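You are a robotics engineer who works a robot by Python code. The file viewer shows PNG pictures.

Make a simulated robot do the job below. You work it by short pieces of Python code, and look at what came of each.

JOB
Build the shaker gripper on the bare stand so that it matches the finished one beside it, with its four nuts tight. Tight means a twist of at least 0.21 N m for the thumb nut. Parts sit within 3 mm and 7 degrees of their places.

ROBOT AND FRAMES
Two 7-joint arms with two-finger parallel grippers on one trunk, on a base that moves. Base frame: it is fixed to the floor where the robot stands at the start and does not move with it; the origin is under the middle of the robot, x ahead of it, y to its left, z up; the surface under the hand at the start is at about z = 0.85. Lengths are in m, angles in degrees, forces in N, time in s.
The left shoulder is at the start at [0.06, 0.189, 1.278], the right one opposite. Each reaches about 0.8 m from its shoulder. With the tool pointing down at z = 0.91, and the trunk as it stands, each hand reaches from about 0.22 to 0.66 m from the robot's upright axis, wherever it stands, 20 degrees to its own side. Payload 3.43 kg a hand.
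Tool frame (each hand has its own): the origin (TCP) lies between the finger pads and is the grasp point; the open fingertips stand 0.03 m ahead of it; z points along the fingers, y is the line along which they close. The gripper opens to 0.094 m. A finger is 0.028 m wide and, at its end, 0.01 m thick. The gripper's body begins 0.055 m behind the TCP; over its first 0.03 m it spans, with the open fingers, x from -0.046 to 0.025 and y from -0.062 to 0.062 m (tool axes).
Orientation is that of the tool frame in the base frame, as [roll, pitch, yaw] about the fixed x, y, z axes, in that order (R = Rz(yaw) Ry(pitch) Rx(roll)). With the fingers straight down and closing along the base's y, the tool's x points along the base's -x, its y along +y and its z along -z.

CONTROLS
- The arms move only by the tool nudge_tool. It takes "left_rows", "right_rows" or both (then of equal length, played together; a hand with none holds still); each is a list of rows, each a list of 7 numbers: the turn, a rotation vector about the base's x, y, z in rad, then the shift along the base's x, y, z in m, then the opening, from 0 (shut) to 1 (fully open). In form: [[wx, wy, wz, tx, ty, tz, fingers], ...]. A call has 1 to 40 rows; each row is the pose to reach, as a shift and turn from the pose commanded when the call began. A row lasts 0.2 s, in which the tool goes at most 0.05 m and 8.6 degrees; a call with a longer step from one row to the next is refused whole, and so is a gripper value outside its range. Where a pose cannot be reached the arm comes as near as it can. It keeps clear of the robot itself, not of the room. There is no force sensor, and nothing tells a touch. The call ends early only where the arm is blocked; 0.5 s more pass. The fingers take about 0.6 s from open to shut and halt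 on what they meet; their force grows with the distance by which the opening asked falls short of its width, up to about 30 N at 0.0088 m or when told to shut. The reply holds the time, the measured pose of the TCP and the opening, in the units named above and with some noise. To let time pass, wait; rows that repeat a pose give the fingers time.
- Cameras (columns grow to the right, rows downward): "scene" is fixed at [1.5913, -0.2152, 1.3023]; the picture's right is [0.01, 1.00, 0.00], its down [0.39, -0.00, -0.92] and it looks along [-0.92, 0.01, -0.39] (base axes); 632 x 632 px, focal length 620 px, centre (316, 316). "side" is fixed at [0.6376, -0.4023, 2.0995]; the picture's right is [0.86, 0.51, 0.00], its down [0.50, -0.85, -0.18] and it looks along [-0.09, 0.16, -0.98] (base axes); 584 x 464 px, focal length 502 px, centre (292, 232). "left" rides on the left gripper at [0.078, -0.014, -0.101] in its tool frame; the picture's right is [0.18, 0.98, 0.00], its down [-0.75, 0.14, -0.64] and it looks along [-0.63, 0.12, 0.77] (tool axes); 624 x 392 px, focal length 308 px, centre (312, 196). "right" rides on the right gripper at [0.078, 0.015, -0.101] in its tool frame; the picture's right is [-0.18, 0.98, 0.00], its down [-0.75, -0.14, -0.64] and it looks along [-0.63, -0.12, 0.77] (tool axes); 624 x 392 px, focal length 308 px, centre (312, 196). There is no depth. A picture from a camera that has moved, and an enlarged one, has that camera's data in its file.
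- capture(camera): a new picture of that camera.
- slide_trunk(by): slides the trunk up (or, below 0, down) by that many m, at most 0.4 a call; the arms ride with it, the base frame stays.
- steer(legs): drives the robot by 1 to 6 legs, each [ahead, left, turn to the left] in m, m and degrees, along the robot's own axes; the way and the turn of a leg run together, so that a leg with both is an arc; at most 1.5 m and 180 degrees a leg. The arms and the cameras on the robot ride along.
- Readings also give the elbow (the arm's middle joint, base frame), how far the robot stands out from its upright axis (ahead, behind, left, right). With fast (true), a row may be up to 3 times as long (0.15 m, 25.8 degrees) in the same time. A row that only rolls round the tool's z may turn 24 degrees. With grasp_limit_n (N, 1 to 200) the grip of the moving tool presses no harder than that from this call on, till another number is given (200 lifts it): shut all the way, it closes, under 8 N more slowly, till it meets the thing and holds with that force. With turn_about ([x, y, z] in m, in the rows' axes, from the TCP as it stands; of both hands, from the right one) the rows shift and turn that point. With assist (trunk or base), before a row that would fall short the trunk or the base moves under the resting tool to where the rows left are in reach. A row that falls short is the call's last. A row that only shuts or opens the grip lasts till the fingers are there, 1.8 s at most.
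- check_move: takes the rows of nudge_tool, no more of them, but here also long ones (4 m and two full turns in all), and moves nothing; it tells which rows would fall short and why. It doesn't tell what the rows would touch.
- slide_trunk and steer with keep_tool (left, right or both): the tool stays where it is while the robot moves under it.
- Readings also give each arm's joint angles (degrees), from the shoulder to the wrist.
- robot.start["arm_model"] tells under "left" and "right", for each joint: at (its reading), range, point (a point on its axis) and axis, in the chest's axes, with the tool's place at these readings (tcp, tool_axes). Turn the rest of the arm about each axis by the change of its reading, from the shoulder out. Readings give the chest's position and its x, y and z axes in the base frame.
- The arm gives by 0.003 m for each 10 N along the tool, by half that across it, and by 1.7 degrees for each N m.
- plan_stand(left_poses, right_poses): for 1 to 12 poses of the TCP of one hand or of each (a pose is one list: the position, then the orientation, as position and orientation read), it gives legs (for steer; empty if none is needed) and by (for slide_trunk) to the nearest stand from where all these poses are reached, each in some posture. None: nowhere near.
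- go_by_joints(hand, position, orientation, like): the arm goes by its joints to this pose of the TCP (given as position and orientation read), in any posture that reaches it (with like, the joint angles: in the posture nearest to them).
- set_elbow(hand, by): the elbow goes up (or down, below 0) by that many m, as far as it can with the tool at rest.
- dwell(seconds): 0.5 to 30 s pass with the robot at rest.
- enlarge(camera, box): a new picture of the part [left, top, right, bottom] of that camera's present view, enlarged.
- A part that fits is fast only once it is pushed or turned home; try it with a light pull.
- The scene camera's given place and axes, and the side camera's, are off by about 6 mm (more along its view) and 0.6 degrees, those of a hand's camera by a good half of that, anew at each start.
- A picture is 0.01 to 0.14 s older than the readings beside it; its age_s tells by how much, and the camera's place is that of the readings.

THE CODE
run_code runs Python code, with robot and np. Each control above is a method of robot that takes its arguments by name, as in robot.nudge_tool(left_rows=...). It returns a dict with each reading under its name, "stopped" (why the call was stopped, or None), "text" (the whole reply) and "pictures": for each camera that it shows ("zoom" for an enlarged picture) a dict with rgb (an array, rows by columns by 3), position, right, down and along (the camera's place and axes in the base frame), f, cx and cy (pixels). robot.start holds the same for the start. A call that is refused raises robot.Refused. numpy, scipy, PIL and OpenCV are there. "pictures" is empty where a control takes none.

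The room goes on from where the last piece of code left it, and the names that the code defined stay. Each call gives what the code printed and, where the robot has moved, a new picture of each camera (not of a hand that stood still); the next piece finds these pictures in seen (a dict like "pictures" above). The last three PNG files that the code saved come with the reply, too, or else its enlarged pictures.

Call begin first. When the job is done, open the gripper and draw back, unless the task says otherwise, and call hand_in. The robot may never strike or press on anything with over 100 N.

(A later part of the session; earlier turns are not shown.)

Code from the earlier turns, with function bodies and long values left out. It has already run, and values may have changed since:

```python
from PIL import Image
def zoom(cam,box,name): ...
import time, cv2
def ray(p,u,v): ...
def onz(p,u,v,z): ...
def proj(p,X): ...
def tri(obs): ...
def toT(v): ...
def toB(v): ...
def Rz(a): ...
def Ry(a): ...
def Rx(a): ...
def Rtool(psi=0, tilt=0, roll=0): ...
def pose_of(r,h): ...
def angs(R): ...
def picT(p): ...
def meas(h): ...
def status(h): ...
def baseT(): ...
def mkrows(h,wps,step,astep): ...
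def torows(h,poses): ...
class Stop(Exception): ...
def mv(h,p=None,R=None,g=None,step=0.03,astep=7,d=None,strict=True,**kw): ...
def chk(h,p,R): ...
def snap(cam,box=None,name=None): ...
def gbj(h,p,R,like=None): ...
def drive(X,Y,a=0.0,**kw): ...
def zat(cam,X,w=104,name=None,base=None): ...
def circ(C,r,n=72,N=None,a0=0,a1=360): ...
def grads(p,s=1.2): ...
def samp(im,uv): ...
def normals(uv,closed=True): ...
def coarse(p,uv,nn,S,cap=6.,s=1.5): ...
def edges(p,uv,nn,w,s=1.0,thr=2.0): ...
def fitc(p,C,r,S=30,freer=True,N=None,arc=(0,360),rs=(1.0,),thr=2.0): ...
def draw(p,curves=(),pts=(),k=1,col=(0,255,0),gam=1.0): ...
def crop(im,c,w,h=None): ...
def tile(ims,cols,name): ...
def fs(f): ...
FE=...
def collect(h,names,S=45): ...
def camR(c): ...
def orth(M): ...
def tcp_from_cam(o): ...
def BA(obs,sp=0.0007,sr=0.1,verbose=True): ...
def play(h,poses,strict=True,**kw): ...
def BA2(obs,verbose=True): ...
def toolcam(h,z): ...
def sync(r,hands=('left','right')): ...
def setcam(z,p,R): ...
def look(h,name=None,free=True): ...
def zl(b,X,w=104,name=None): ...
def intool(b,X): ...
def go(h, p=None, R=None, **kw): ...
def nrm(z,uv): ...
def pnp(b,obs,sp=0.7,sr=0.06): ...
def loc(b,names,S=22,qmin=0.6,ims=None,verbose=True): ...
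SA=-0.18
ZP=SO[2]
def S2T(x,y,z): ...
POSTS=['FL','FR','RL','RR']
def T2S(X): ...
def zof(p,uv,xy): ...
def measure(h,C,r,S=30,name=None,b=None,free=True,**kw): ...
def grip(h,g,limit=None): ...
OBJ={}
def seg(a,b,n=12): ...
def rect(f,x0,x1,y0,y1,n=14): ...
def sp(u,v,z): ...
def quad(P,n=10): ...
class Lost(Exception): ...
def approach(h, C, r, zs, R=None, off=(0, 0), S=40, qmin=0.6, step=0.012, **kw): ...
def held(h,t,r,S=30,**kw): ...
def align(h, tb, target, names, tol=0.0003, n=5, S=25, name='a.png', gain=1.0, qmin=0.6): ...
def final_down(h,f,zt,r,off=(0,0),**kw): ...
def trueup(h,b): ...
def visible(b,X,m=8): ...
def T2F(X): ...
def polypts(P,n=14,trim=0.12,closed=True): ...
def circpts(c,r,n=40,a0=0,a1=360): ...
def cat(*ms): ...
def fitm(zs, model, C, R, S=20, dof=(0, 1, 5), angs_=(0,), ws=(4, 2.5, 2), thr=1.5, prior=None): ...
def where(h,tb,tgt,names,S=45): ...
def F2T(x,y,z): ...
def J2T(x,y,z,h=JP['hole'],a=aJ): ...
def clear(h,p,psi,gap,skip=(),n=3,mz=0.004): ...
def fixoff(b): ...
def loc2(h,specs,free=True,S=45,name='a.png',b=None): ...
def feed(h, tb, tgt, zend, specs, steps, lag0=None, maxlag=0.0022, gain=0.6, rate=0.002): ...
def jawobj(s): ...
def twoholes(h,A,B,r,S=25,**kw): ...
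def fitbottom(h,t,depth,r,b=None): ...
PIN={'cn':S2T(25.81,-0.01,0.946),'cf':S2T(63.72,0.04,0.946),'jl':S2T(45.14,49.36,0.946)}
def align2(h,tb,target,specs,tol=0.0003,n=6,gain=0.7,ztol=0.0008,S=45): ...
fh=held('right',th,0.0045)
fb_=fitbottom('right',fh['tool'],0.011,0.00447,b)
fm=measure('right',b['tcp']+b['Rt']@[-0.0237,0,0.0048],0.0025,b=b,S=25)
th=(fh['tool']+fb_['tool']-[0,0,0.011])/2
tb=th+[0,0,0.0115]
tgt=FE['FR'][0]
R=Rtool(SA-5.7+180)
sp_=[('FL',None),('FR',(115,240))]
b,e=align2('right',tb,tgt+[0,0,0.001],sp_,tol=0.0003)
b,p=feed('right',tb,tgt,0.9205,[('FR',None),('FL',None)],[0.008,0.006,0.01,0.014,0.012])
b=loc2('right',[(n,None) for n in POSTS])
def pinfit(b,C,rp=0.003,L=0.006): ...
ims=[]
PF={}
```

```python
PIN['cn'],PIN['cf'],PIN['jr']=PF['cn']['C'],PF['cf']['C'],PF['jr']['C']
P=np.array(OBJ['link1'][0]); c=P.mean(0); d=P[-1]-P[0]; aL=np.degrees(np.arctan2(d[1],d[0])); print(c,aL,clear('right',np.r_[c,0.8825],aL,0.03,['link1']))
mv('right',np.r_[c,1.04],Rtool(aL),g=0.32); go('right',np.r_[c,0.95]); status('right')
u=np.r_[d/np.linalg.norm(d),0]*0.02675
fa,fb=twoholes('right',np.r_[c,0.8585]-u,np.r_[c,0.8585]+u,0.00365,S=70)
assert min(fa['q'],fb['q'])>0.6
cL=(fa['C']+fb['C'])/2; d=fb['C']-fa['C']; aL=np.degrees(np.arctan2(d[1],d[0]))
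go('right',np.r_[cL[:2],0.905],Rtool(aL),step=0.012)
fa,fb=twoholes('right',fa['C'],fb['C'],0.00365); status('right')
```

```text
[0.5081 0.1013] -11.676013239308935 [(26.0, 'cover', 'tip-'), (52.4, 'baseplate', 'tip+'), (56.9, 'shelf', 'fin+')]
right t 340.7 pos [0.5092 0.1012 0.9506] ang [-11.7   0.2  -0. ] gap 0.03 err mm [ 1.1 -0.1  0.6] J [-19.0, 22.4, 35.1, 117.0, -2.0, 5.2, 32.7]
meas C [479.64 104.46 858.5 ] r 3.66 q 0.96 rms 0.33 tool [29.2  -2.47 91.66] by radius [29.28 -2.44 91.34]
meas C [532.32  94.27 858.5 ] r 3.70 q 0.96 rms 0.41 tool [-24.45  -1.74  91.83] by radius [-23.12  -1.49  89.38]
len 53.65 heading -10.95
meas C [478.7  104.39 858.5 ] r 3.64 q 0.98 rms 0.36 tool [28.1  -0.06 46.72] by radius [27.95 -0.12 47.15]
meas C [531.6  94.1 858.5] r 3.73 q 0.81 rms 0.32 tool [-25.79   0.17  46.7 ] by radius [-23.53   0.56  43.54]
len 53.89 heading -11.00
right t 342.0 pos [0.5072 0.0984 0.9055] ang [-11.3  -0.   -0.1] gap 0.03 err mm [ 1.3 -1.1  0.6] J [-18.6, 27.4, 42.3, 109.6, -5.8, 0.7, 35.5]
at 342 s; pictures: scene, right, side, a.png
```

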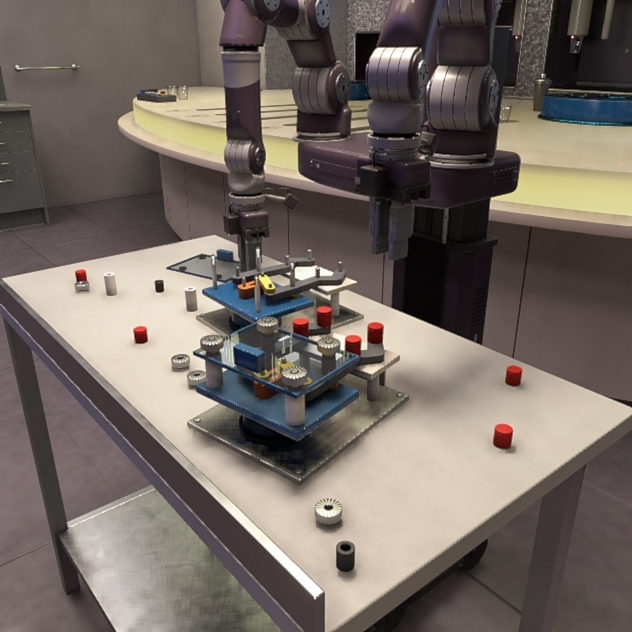

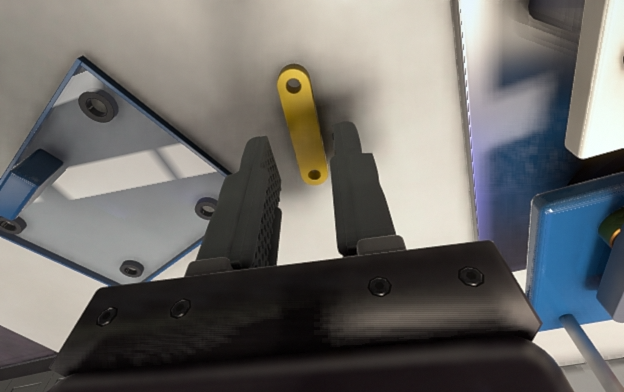

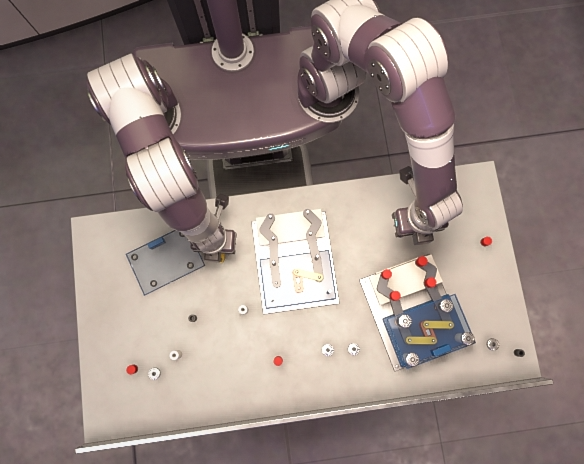

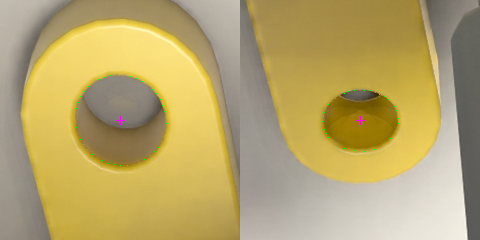

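```python
b=fa['b']; dd=b['Rt']@np.array([fa['tool'][0]-0.02675,fa['tool'][1]-0.0002,0])
mv('right',d=[dd[0],dd[1],-(fa['tool'][2]-0.0243)],step=0.004); status('right')
fa=measure('right',fa['C'],0.00365); assert fa['q']>0.6 and abs(fa['tool'][1])<0.002
grip('right',0.0,limit=20)
fa=measure('right',fa['C'],0.00365,free=False); ta=fa['tool']
mv('right',d=[0,0,0.02],step=0.006); mv('right',d=[0,0,0.14],step=0.02); status('right')
fa=held('right',ta,0.00365); b=fa['b']; assert fa['q']>0.6
fb_=fitbottom('right',fa['tool'],0.007,0.00362,b)
tA=(fa['tool']+[0,0,0.007]+fb_['tool'])/2+[0,0,0.0005]; tB=tA+[-0.0535,0,0]; tB[1]=0.0002-(tA[1]-0.0002)*0.5; tb=(tA+tB)/2; print(tA,tB)
OBJ.pop('link1')
d=PIN['cf']-PIN['jr']; psi=np.degrees(np.arctan2(d[1],d[0]))+np.degrees((tA[1]-tB[1])/0.0535); R=Rtool(psi); tgt=(PIN['cf']+PIN['jr'])/2
print(clear('right',np.r_[tgt[:2],0.931+0.031],psi,0.024,['pinsR','pinsC','jawR','crank'],n=5))
go('right',tgt+[0,0,0.06]-R@tb,R); 
sp_=[('FR',None),('RR',None)]
b=loc2('right',sp_); trueup('right',b)
mv('right',tgt+[0,0,0.012]-R@tb,R,step=0.01)
b,e=align2('right',tb,tgt+[0,0,0.012],sp_,n=1)
mv('right',d=[e[0],e[1],e[2]-0.0095],step=0.005)
b,e=align2('right',tb,tgt+[0,0,0.0015],sp_)
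print('A',(b['tcp']+b['Rt']@tA-PIN['jr'])*1000,'B',(b['tcp']+b['Rt']@tB-PIN['cf'])*1000)
zl(b,PIN['jr'],name='b.png'); snap('scene',[195,230,300,335],'c.png')
```

```text
right t 343.4 pos [0.5051 0.0983 0.8836] ang [-11.3  -0.   -0.2] gap 0.03 err mm [ 0.7 -1.1  1.1] J [-18.6, 25.2, 53.2, 100.5, -8.8, 1.0, 38.5]
meas C [479.8  105.48 858.5 ] r 3.70 q 0.79 rms 0.50 tool [25.68  1.53 24.37] by radius [26.44  1.77 22.61]
gap 0.015
meas C [479.54 103.05 858.5 ] r 3.80 q 0.79 rms 0.45 tool [26.15  0.19 24.32] by radius [28.2   0.89 19.53]
right t 348.0 pos [0.5054 0.0994 1.0426] ang [-11.3   0.1  -0. ] gap 0.0149 err mm [ 0.9 -0.   0.1] J [-18.7, 9.6, 25.9, 124.8, -0.1, 19.5, 29.9]
meas C [ 479.02  104.36 1018.27] r 3.64 q 1.00 rms 0.25 tool [26.17  0.1  24.32] by radius [26.06  0.06 24.57]
bottom C [ 478.55  104.59 1011.27] r 3.62 q 1.00 rms 0.21 [26.6863  0.2339 31.322 ]
[0.0264 0.0002 0.0318] [-0.0271  0.0002  0.0318]
[(4.7, 'linkL', 'tip+'), (13.3, 'RR', 'fin-'), (17.8, 'RR', 'tip-'), (26.1, 'FR', 'fin+'), (29.5, 'FR', 'tip+')]
loc2 ['FR', 'RR'] [ 0.67  0.3   0.44  0.   -0.   -0.  ] 0.01 loc2 ['FR', 'RR'] [-0.84 -0.58 -0.69  0.01  0.03 -0.08] 0.12   err [1.65 1.4  1.15] ang [68.48  0.07 -0.2 ]
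loc2 ['FR', 'RR'] [-0.07  0.04  0.34  0.    0.   -0.01] 0.02   err [-0.1  -0.2  -1.65] ang [68.53  0.09 -0.2 ]
loc2 ['FR', 'RR'] [-0.4  -0.13  0.12  0.    0.   -0.01] 0.01   err [ 0.77 -0.11  0.28] ang [68.52  0.06 -0.16]
loc2 ['FR', 'RR'] [ 0.1   0.16 -0.08  0.01  0.03 -0.08] 0.11   err [ 0.01 -0.33  0.31] ang [68.51  0.02 -0.22]
loc2 ['FR', 'RR'] [ 0.87  0.21 -0.12  0.    0.02 -0.04] 0.07   err [-1.29  0.    0.17] ang [68.52  0.08 -0.22]
loc2 ['FR', 'RR'] [-0.43 -0.28  0.24  0.    0.01 -0.04] 0.06   err [0.25 0.11 0.12] ang [68.52  0.04 -0.17]
A [-0.116  0.195  1.356] B [-0.378  -0.4218  1.3974]
at 355 s; pictures: scene, right, side, a.png, b.png, c.png
```

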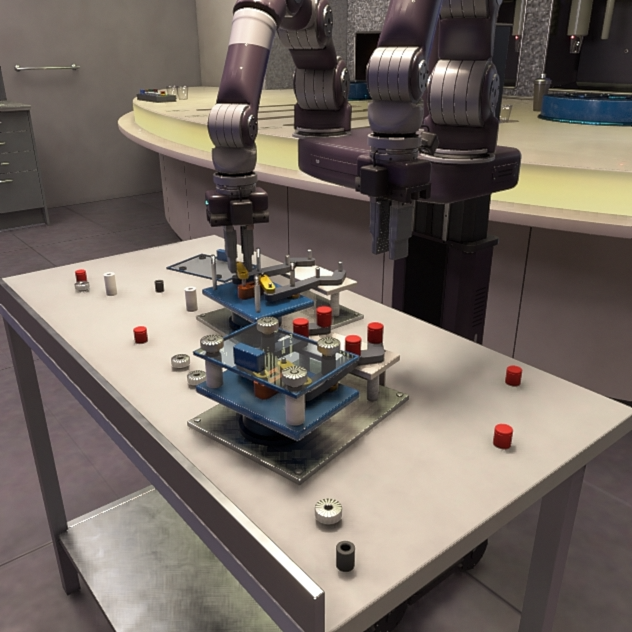

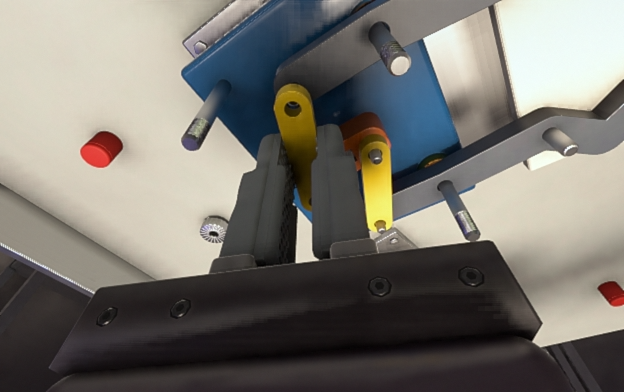

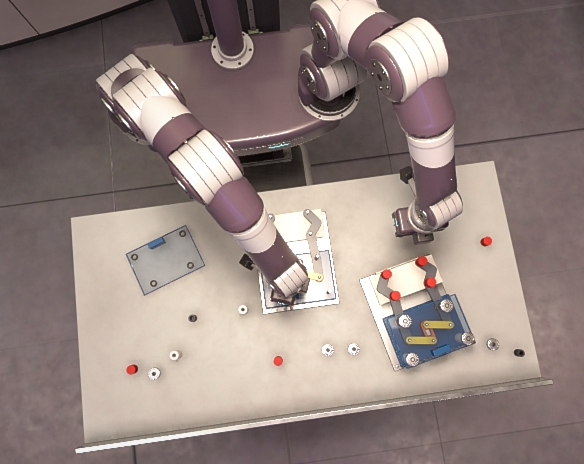

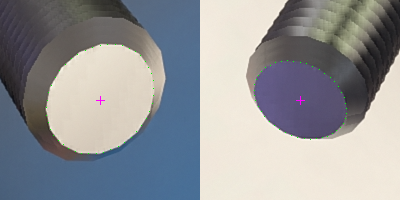

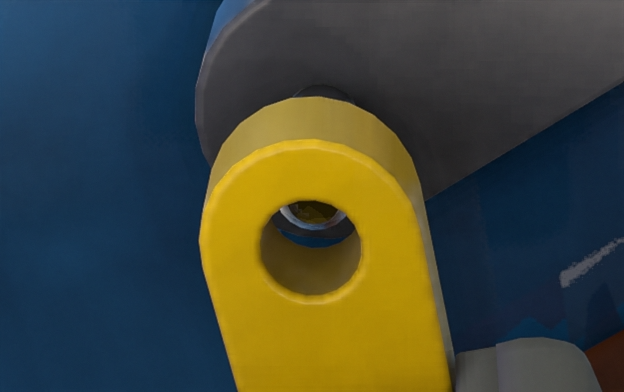

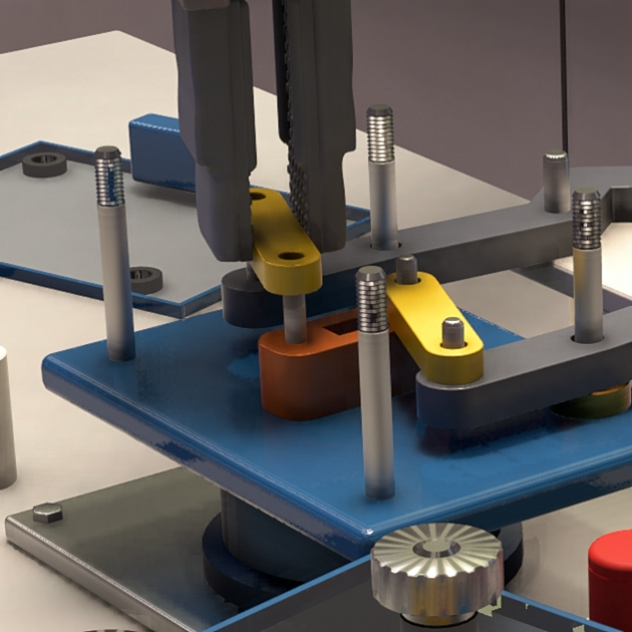

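```python
b,p=feed('right',tb,tgt+[0.0001,0.0002,0],0.9315,sp_,[0.003,0.003,0.005,0.006],rate=0.0012,gain=0.5)
zl(b,PIN['jr'],name='b.png'); snap('scene',[195,230,300,335],'c.png')
```

```text
loc2 ['FR', 'RR'] [-0.14 -0.58  0.55  0.    0.01 -0.04] 0.05 loc2 ['FR', 'RR'] [ 0.29  0.04 -0.15  0.    0.02 -0.05] 0.08 rel [ 0.41  0.12 -1.63] z 944.4 lag 0.0 [68.49  0.08 -0.23]
loc2 ['FR', 'RR'] [-0.05  1.18  0.19  0.    0.02 -0.05] 0.06 rel [-0.28 -0.3  -4.94] z 941.1 lag -0.3 [68.52  0.08 -0.17]
loc2 ['FR', 'RR'] [-0.04 -0.04 -0.21  0.    0.02 -0.05] 0.07 rel [  0.05  -0.13 -10.04] z 936.0 lag -0.4 [68.52  0.05 -0.15]
loc2 ['FR', 'RR'] [-0.3   0.3  -0.83  0.    0.01 -0.02] 0.04 rel [ -0.07   0.12 -13.28] z 932.7 lag 0.8 [68.48  0.15 -0.22]
at 359 s; pictures: scene, right, side, a.png, b.png, c.png
```

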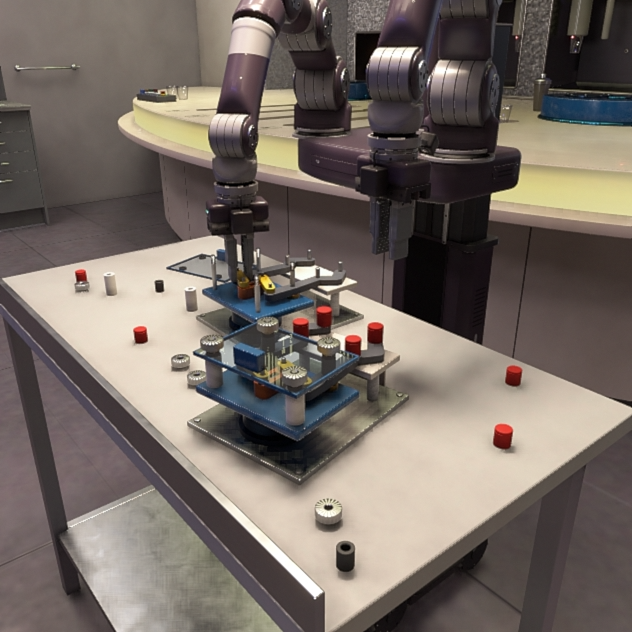

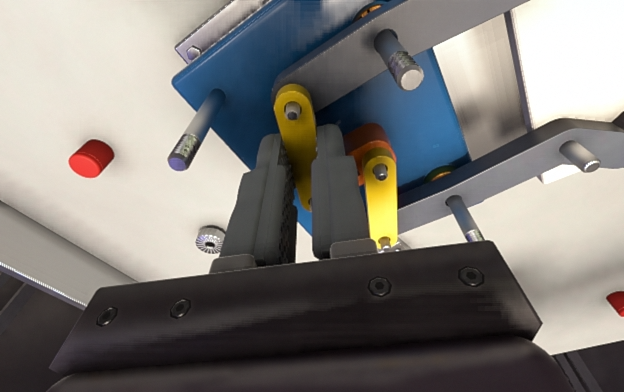

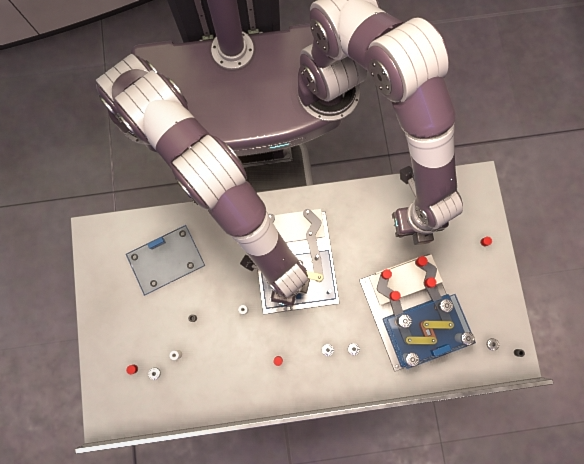

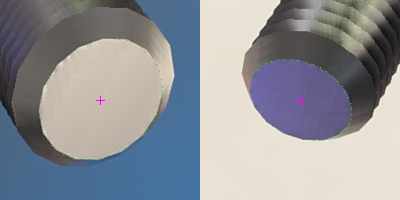

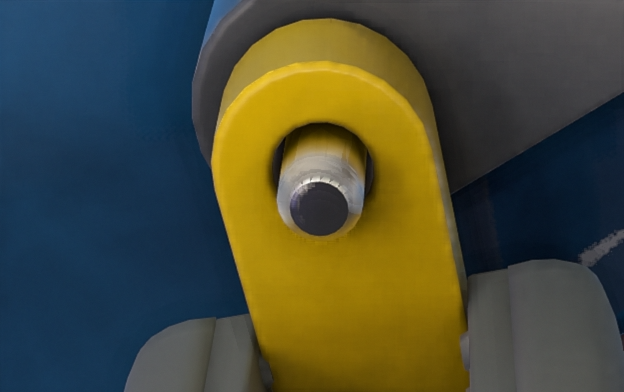

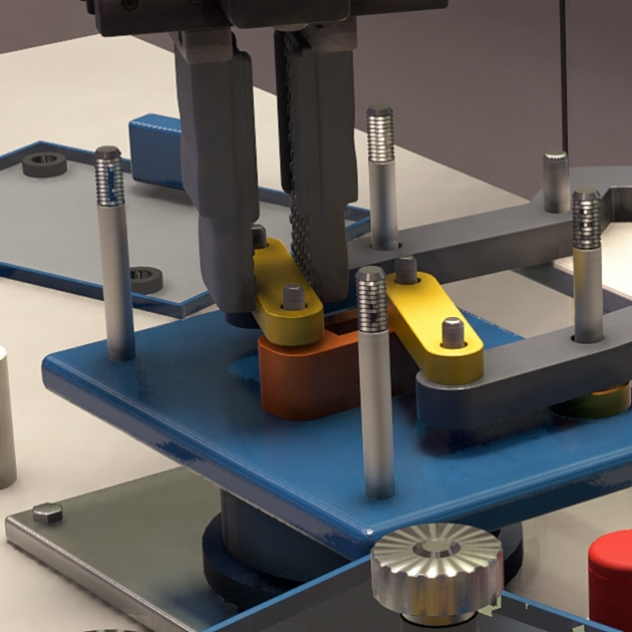

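```python
mv('right',d=[0,0,-0.0015],step=0.001)
grip('right',0.225); mv('right',d=[0,0,0.03],step=0.006); mv('right',d=[0,0,0.06],step=0.02)
OBJ['linkR']=(seg(PIN['cf'],PIN['jr'],6),0.008,0.939)
C=np.r_[OBJ['blk2'][0][0],0.873]
for psi in (0,20,40,-20): print(psi,clear('right',np.r_[C[:2],0.889],psi,0.036,['blk2']))
mv('right',[C[0],C[1],1.03],Rtool(0),g=0.38); go('right',[C[0],C[1],0.95])
b=look('right'); z=zl(b,C,name='a.png'); snap('scene',[195,230,300,335],'c.png')
```

```text
gap 0.0211
0 [(55.2, 'wh2', 'fin-'), (57.5, 'wh2', 'tip-'), (79.3, 'wh1', 'fin+')]
20 [(47.4, 'wh2', 'fin-'), (51.6, 'wh2', 'tip-'), (76.0, 'wh1', 'fin+')]
40 [(46.2, 'wh2', 'fin-'), (51.3, 'wh2', 'tip-'), (77.3, 'wh1', 'fin+')]
-20 [(65.4, 'wh2', 'fin-'), (66.4, 'wh2', 'tip-'), (73.2, 'cover', 'tip-')]
at 367 s; pictures: scene, right, side, a.png, c.png
```

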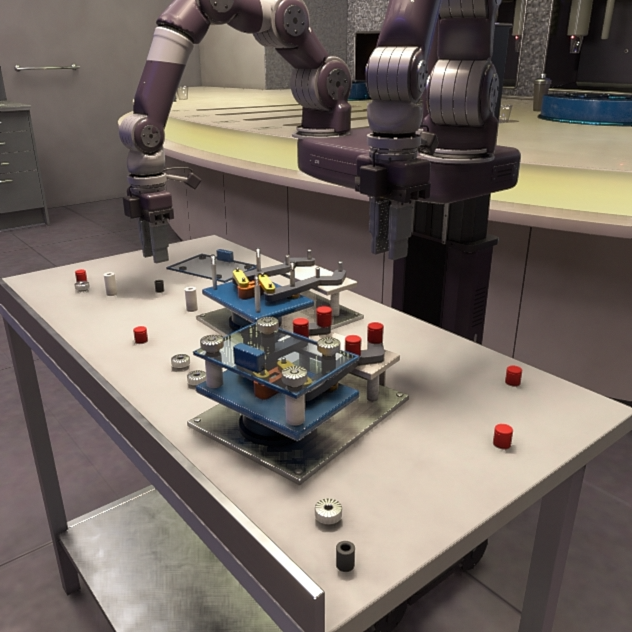

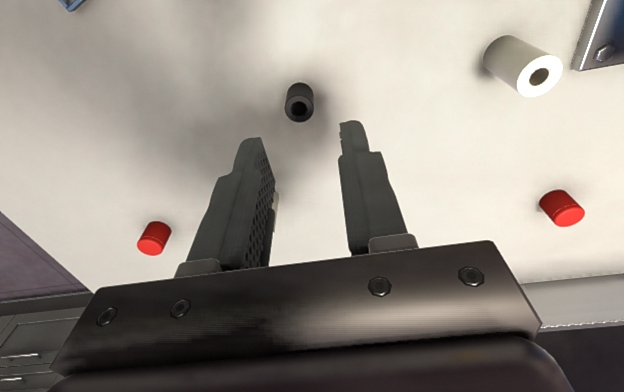

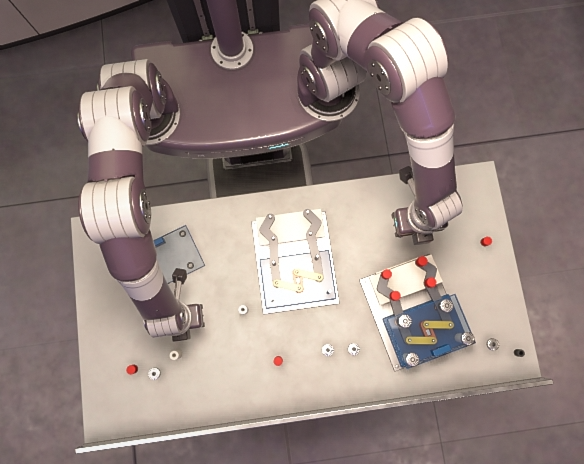

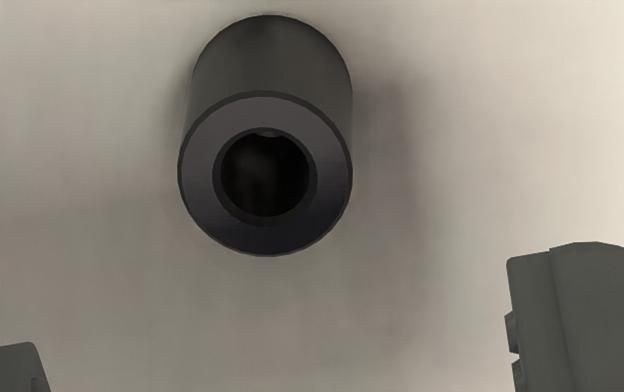

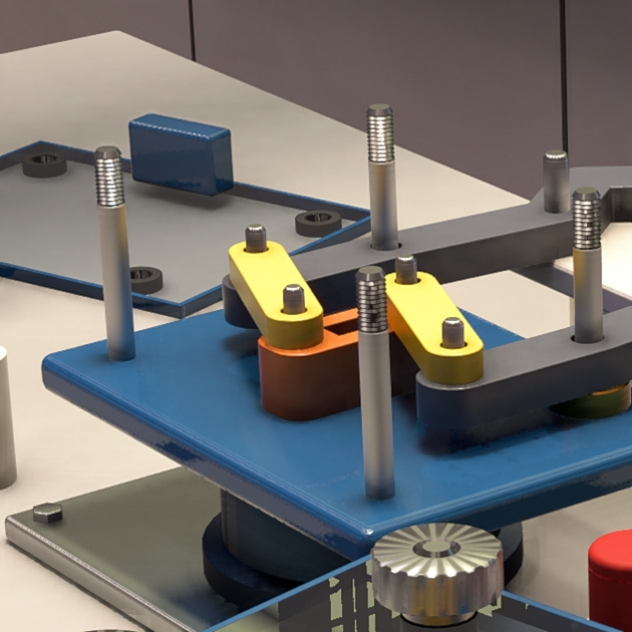

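```python
f=fitc(z,onz(z,265,177,0.873),0.00533,S=5,rs=(0.97,1,1.03)); print(fs(f))
g=fitc(z,onz(z,265,172,0.8725),0.009,S=5,arc=(-80,80),rs=(0.97,1,1.03)); print(fs(g))
def lowrim(z,C,ro,zb):
    v=C-z['position']; a=np.degrees(np.arctan2(v[1],v[0]))+180
    f=fitc(z,np.r_[C[:2],zb],ro,S=12,arc=(a-60,a+60),freer=False); return f
for zb in (0.851,0.852,0.853): print(zb,(lowrim(z,f['C'],0.009,zb)['C']-f['C'])*1000)
f=approach('right',f['C'],0.00533,[0.915],Rtool(0))
f=final_down('right',f,0.0155,0.00533,name='a.png')
```

```text
C [665.04  10.71 873.  ] r 5.34 q 0.97 rms 0.23
C [665.01  10.71 872.5 ] r 8.92 q 1.00 rms 0.19
0.851 [  0.3073  -0.0901 -22.    ]
0.852 [ -0.0263   0.0156 -21.    ]
0.853 [ -0.3637   0.113  -20.    ]
meas C [666.58  11.06 873.  ] r 5.37 q 0.56 rms 0.29 tool [-1.22  1.03 41.86] by radius [-0.61  1.16 40.79]
Traceback (most recent call last):
  File "code83", line 8, in <module>
    f=approach('right',f['C'],0.00533,[0.915],Rtool(0))
  File "code34", line 16, in approach
    if f['q']<qmin: Image.fromarray(f['im']).save('a.png'); raise Lost('mark not found')
                                                            ^^^^^^^^^^^^^^^^^^^^^^^^^^^^
Lost: mark not found
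at 368 s; pictures: scene, right, side, a.png
```

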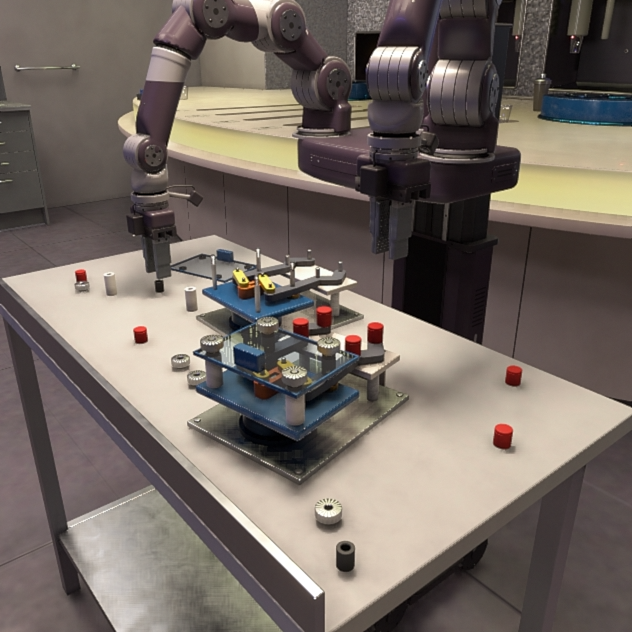

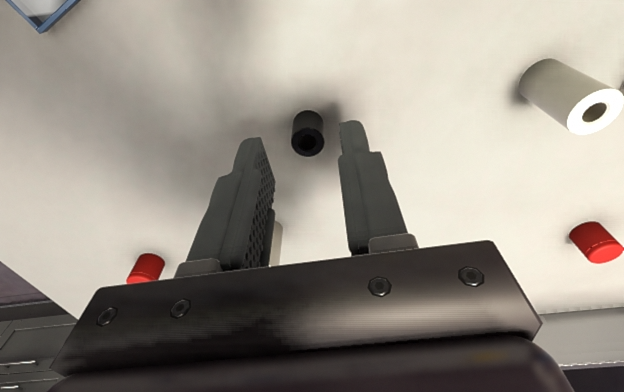

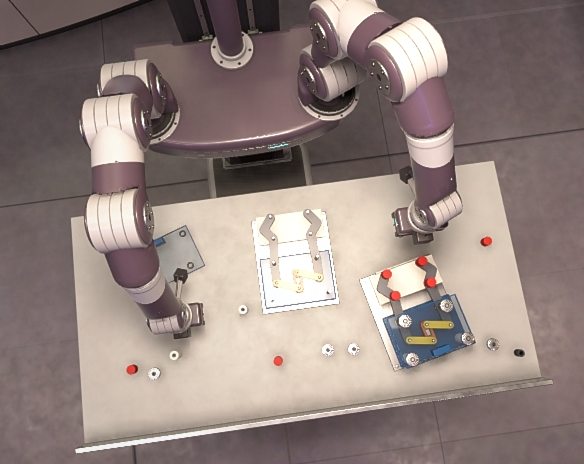

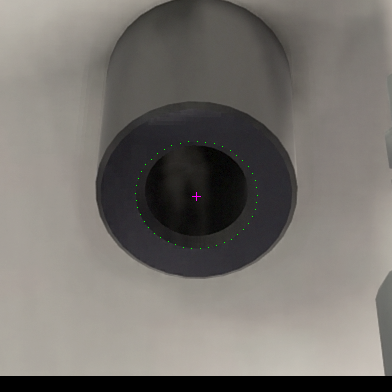

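```python
def ringmodel(kind,az):
    # az: azimuth (deg) of the view direction, from the camera to the part
    c=lambda r,z,n=40,a0=0,a1=360: circpts([0,0,z*1e-3],r*1e-3,n,a0,a1)
    if kind=='blk': return cat(c(5.33,0),c(4.5,-0.83,20,az-70,az+70),c(8.95,-0.5,30,az-80,az+80),c(8.95,-21.3,24,az+120,az+240))
    if kind=='wh': return cat(c(4.5,-0.83,24,az-70,az+70),c(5.33,0,16,az+140,az+220),c(RW,-0.5,30,az-80,az+80),c(RW,-0.5,24,az+110,az+250))
    return MODELS[kind](az,c)
MODELS={}; RW=9.95
def measm(h,kind,C,b=None,free=True,S=35,w=120,dof=(0,1),name=None,dz=-0.006,thr=1.0):
    b=b or look(h,free=free); v=np.asarray(C)-b['position']; az=np.degrees(np.arctan2(v[1],v[0])); z=zl(b,np.asarray(C)+[0,0,dz],w=w)
    f=fitm(z,ringmodel(kind,az),C,np.eye(3),S=S,dof=dof,thr=thr); f['b']=b; f['z']=z; f['tool']=intool(b,f['C']); f['im']=f['ims'][0]
    print('   tool',np.round(f['tool']*1000,2))
    if name: Image.fromarray(f['im']).save(name)
    return f
def downm(h,kind,f,zt,step=0.005,qmin=0.5,**kw):
    e=f['C'][:2]-f['b']['tcp'][:2]; mv(h,d=[e[0],e[1],-(f['tool'][2]-zt)],step=step)
    f=measm(h,kind,f['C'],**kw)
    if f['q']<qmin: Image.fromarray(f['im']).save('a.png'); raise Lost('part not found')
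    return f
f=measm('right','blk',[0.6663,0.011,0.873]); assert f['q']>0.6
f=downm('right','blk',f,0.0155)
grip('right',0.0,limit=15)
f=measm('right','blk',f['C'],free=False); t0=f['tool']
mv('right',d=[0,0,0.02],step=0.007); mv('right',d=[0,0,0.14],step=0.025)
b=look('right'); f=measm('right','blk',b['tcp']+b['Rt']@t0,b=b,S=8,name='a.png'); f2=measm('right','blk',f['C'],b=b,S=0,dof=(0,1,2),name='b.png')
```

```text
fitm C [666.6   11.04 873.  ] a 0.00 q 0.81 rms 0.47
   tool [-1.24  1.   41.86]
fitm C [666.18  11.28 873.  ] a 0.00 q 0.81 rms 0.51
   tool [-0.26  0.23 15.67]
gap 0.017
fitm C [665.79  10.58 873.  ] a 0.00 q 0.66 rms 0.58
   tool [-0.03  0.04 16.36]
fitm C [ 666.37   11.02 1032.76] a 0.00 q 0.66 rms 0.54
   tool [-0.07  0.   16.36]
fitm C [ 666.13   11.12 1033.19] a 0.00 q 0.68 rms 0.57
   tool [ 0.18  0.1  15.94]
at 374 s; pictures: scene, right, side, a.png, b.png
```

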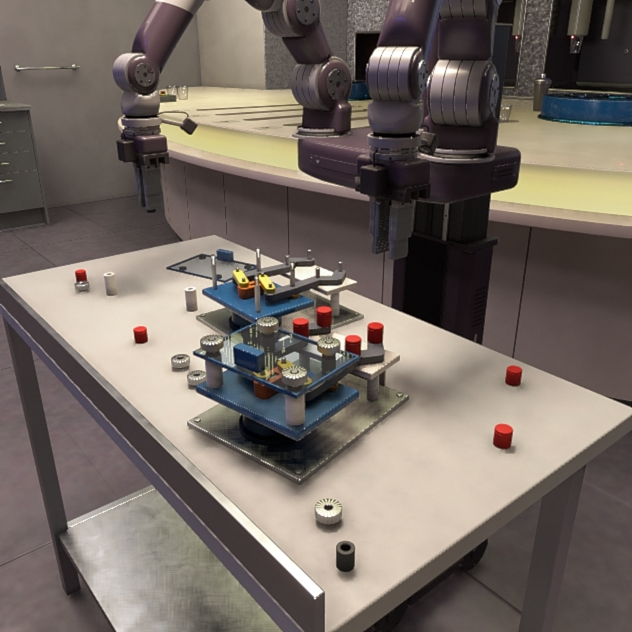

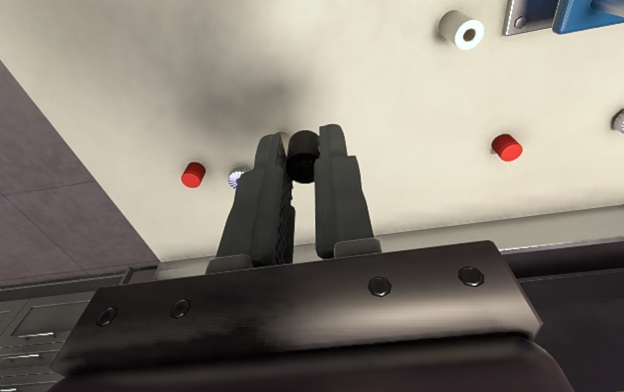

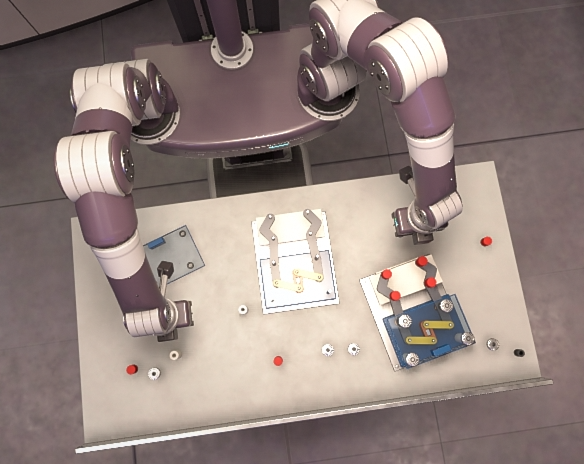

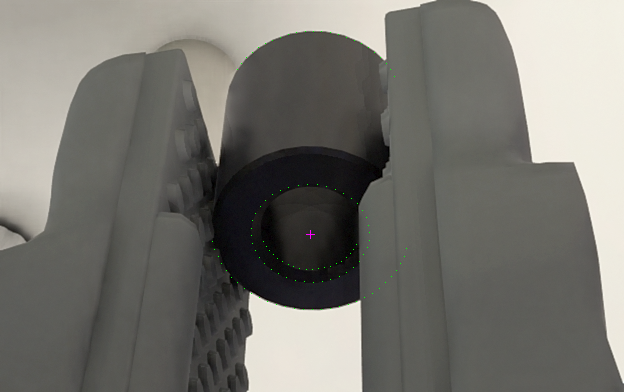

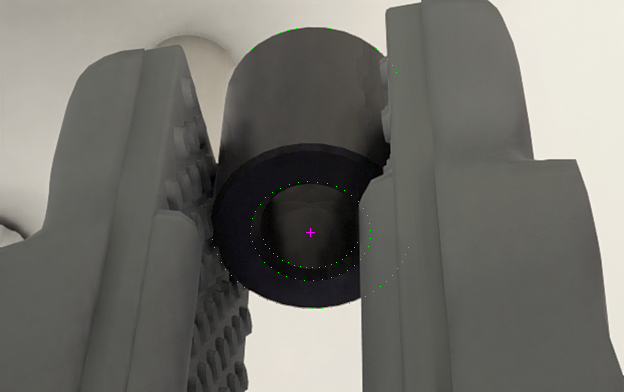

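```python
def over_post(h,tb,post,R,marks=None,hi=0.04,low=0.0012):
    tgt=FE[post][0]; marks=marks or [n for n in POSTS if n!=post]
    go(h,tgt+[0,0,hi]-R@tb,R)
    b=loc2(h,[(n,None) for n in marks+[post]],S=55); trueup(h,b); print()
    sp_=[(n,None) for n in marks]
    mv(h,tgt+[0,0,0.011]-R@tb,R,step=0.01)
    b,e=align2(h,tb,tgt+[0,0,0.011],sp_,n=1)
    mv(h,d=[e[0],e[1],e[2]-0.011+low+0.001],step=0.005)
    b,e=align2(h,tb,tgt+[0,0,low],sp_,tol=0.00035,n=7)
    return b,e,sp_
tb=(f['tool']+f2['tool'])/2+[0,0,0.0218]; OBJ.pop('blk2')
b,e,sp_=over_post('right',tb,'FR',Rtool(0)); assert np.hypot(*e[:2])<0.0007
tgt=FE['FR'][0]
b,p=feed('right',tb,tgt,0.9325,sp_,[0.0025,0.003,0.004],rate=0.0012)
snap('scene',[195,205,300,310],'c.png')
```

```text
loc2 ['FL', 'RL', 'RR', 'FR'] [-0.33 -0.05 -0.28  0.01 -0.01  0.02] 0.06 
loc2 ['FL', 'RL', 'RR'] [-0.21 -0.07  0.04  0.    0.02 -0.05] 0.11   err [ 0.17  0.37 -0.36] ang [-0.03 -0.03 -0.05]
loc2 ['FL', 'RL', 'RR'] [ 0.49  0.79 -0.55 -0.    0.03 -0.03] 0.09   err [-0.74 -0.92 -0.93] ang [-0.07  0.06 -0.02]
loc2 ['FL'] [-0.26  0.08 -0.1  -0.    0.    0.  ] 0.0   err [0.36 0.2  0.06] ang [-0.03  0.09  0.  ]
loc2 ['FL'] [-0.32  0.07 -0.14 -0.    0.    0.  ] 0.0   err [0.28 0.11 0.03] ang [-0.03  0.09 -0.  ]
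loc2 ['FL'] [-0.19  0.31  0.07  0.    0.    0.  ] 0.0 loc2 ['FL'] [ 0.18  1.08  0.71  0.01 -0.   -0.  ] 0.01 rel [-0.06  0.82 -1.47] z 971.9 lag -0.5 [-0.02  0.07 -0.08]
loc2 ['FL'] [-0.09  0.67  0.34  0.    0.    0.  ] 0.01 rel [-0.24  0.09 -4.67] z 968.7 lag -0.7 [ 0.03  0.05 -0.06]
loc2 ['FL'] [ 0.38  0.02  0.25  0.   -0.   -0.  ] 0.01 rel [ 0.82  0.67 -9.31] z 964.1 lag -1.3 [-0.04  0.05 -0.07]
at 381 s; pictures: scene, right, side, a.png, c.png
```

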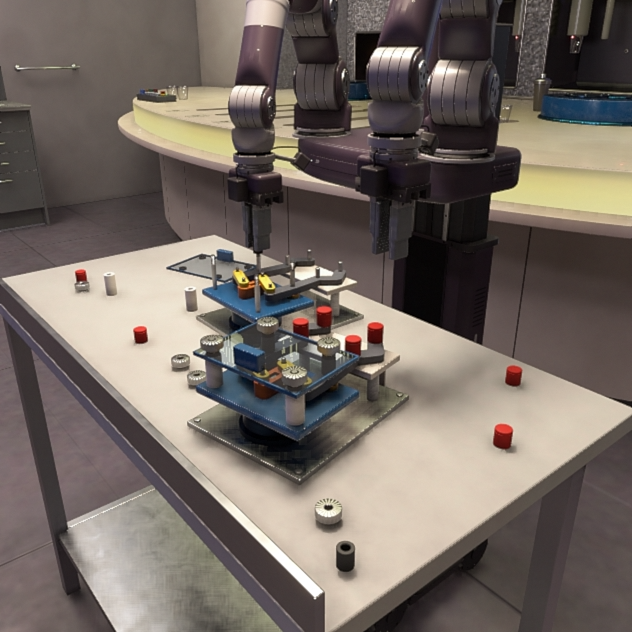

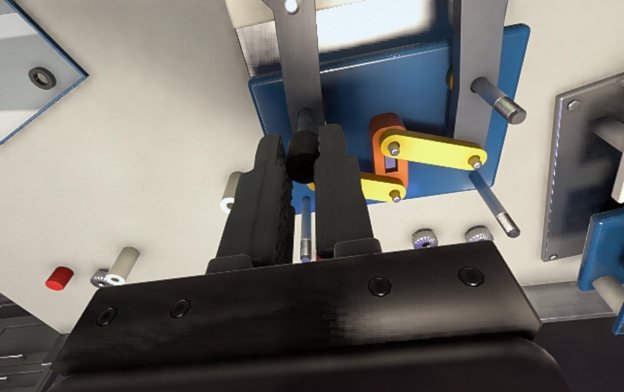

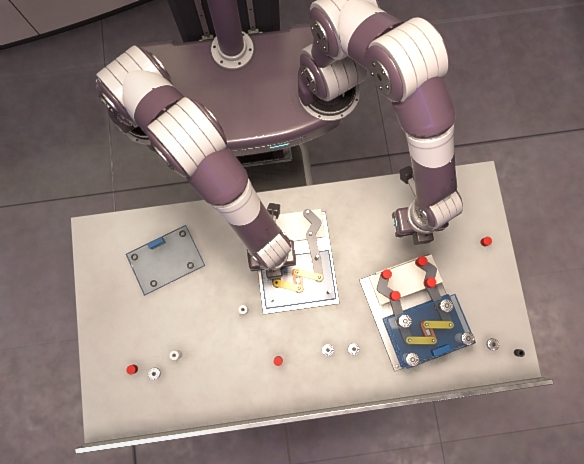

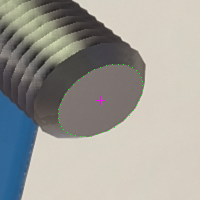

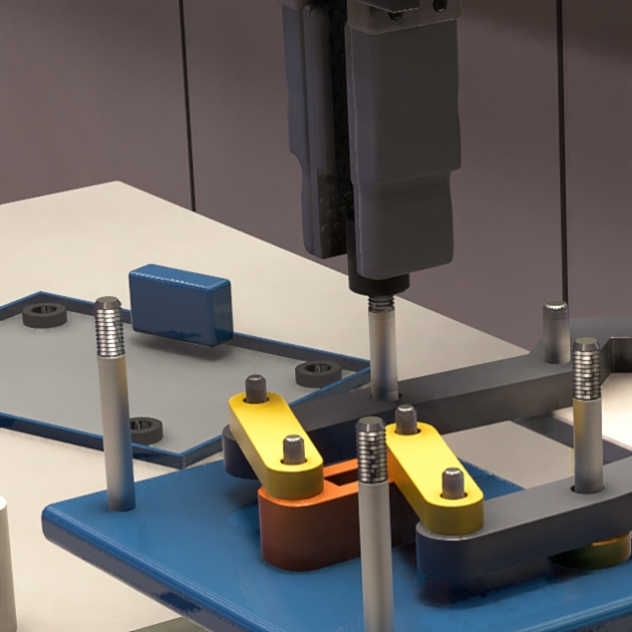

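```python
BODY={'right':np.array([(100,288),(490,241),(541,325),(560,392),(50,392)],np.float32),'left':np.array([(128,224),(533,272),(592,357),(592,392),(60,392),(77,305)],np.float32)}
def visible(b,X,m=8):
    u=proj(b,X); H,W=b['rgb'].shape[:2]
    if not(m<u[0]<W-m and m<u[1]<H-m) or (X-b['position'])@b['along']<=0: return False
    return cv2.pointPolygonTest(BODY[b['cam']],(float(u[0]),float(u[1])),True)<-4
b,p=feed('right',tb,tgt,0.932,sp_,[0.008,0.008,0.01,0.01])
mv('right',d=[0,0,0.931-p[2]-0.001],step=0.001)
b=loc2('right',sp_+[('FR',None)],free=False); print((b['tcp']+b['Rt']@tb)*1000)
grip('right',0.30); mv('right',d=[0,0,0.03],step=0.006); mv('right',d=[0,0,0.04],step=0.02)
snap('scene',[195,215,300,320],'c.png')
C=FE['wh1'][0]+[0,0,0.0008]
for psi in (0,20,40,-20): print(psi,clear('right',np.r_[C[:2],0.895],psi,0.036,['wh1']))
go('right',[C[0],C[1],1.03],Rtool(0),g=0.38); go('right',[C[0],C[1],0.96],step=0.015)
b=look('right'); z=zl(b,C,w=120,name='b.png')
f=fitc(z,C-[0,0,0.0008],0.0045,S=30); print(fs(f)); g=fitc(z,f['C']+[0,0,0.0003],0.010,S=4,arc=(-80,80),rs=(0.94,0.97,1,1.03)); print(fs(g))
```

```text
loc2 ['FL', 'RL'] [ 0.07 -0.26  0.7   0.    0.   -0.03] 0.05 loc2 ['FL', 'RL'] [-0.09  0.4   0.48  0.    0.01 -0.03] 0.07 rel [ -0.19  -0.4  -16.34] z 957.0 lag 0.5 [-0.05  0.03 -0.05]
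loc2 ['FL', 'RL'] [-0.4   0.15 -0.03 -0.01  0.03 -0.06] 0.13 rel [ -0.07   0.11 -24.59] z 948.8 lag 0.3 [-0.05  0.02 -0.07]
loc2 ['FL', 'RL'] [ 0.27  0.17 -0.05 -0.    0.02 -0.03] 0.06 rel [ -0.42  -0.29 -34.58] z 938.8 lag 0.3 [-0.05  0.03 -0.03]
loc2 ['FL', 'RL'] [ 0.35 -0.2   0.4  -0.    0.04 -0.08] 0.14 rel [  0.04   0.45 -40.57] z 932.8 lag 1.1 [-0.03  0.01 -0.04]
loc2 ['FL', 'RL', 'FR'] [ 0.   -0.46 -0.04 -0.03  0.07 -0.1 ] 0.21 [570.6291 225.3442 930.7305]
gap 0.0282
0 [(20.8, 'plate', 'fin+'), (21.9, 'RR', 'body'), (25.8, 'plate', 'tip+')]
20 [(17.5, 'plate', 'fin+'), (20.9, 'RR', 'body'), (22.5, 'plate', 'tip+')]
40 [(16.8, 'RR', 'body'), (18.6, 'plate', 'fin+'), (23.3, 'plate', 'tip+')]
-20 [(16.3, 'RR', 'body'), (17.4, 'plate', 'fin+'), (22.5, 'plate', 'tip+')]
C [662.99 136.53 892.1 ] r 4.56 q 0.93 rms 0.25
C [663.09 136.5  892.4 ] r 10.42 q 0.84 rms 0.20
at 394 s; pictures: scene, right, side, a.png, c.png, b.png
```

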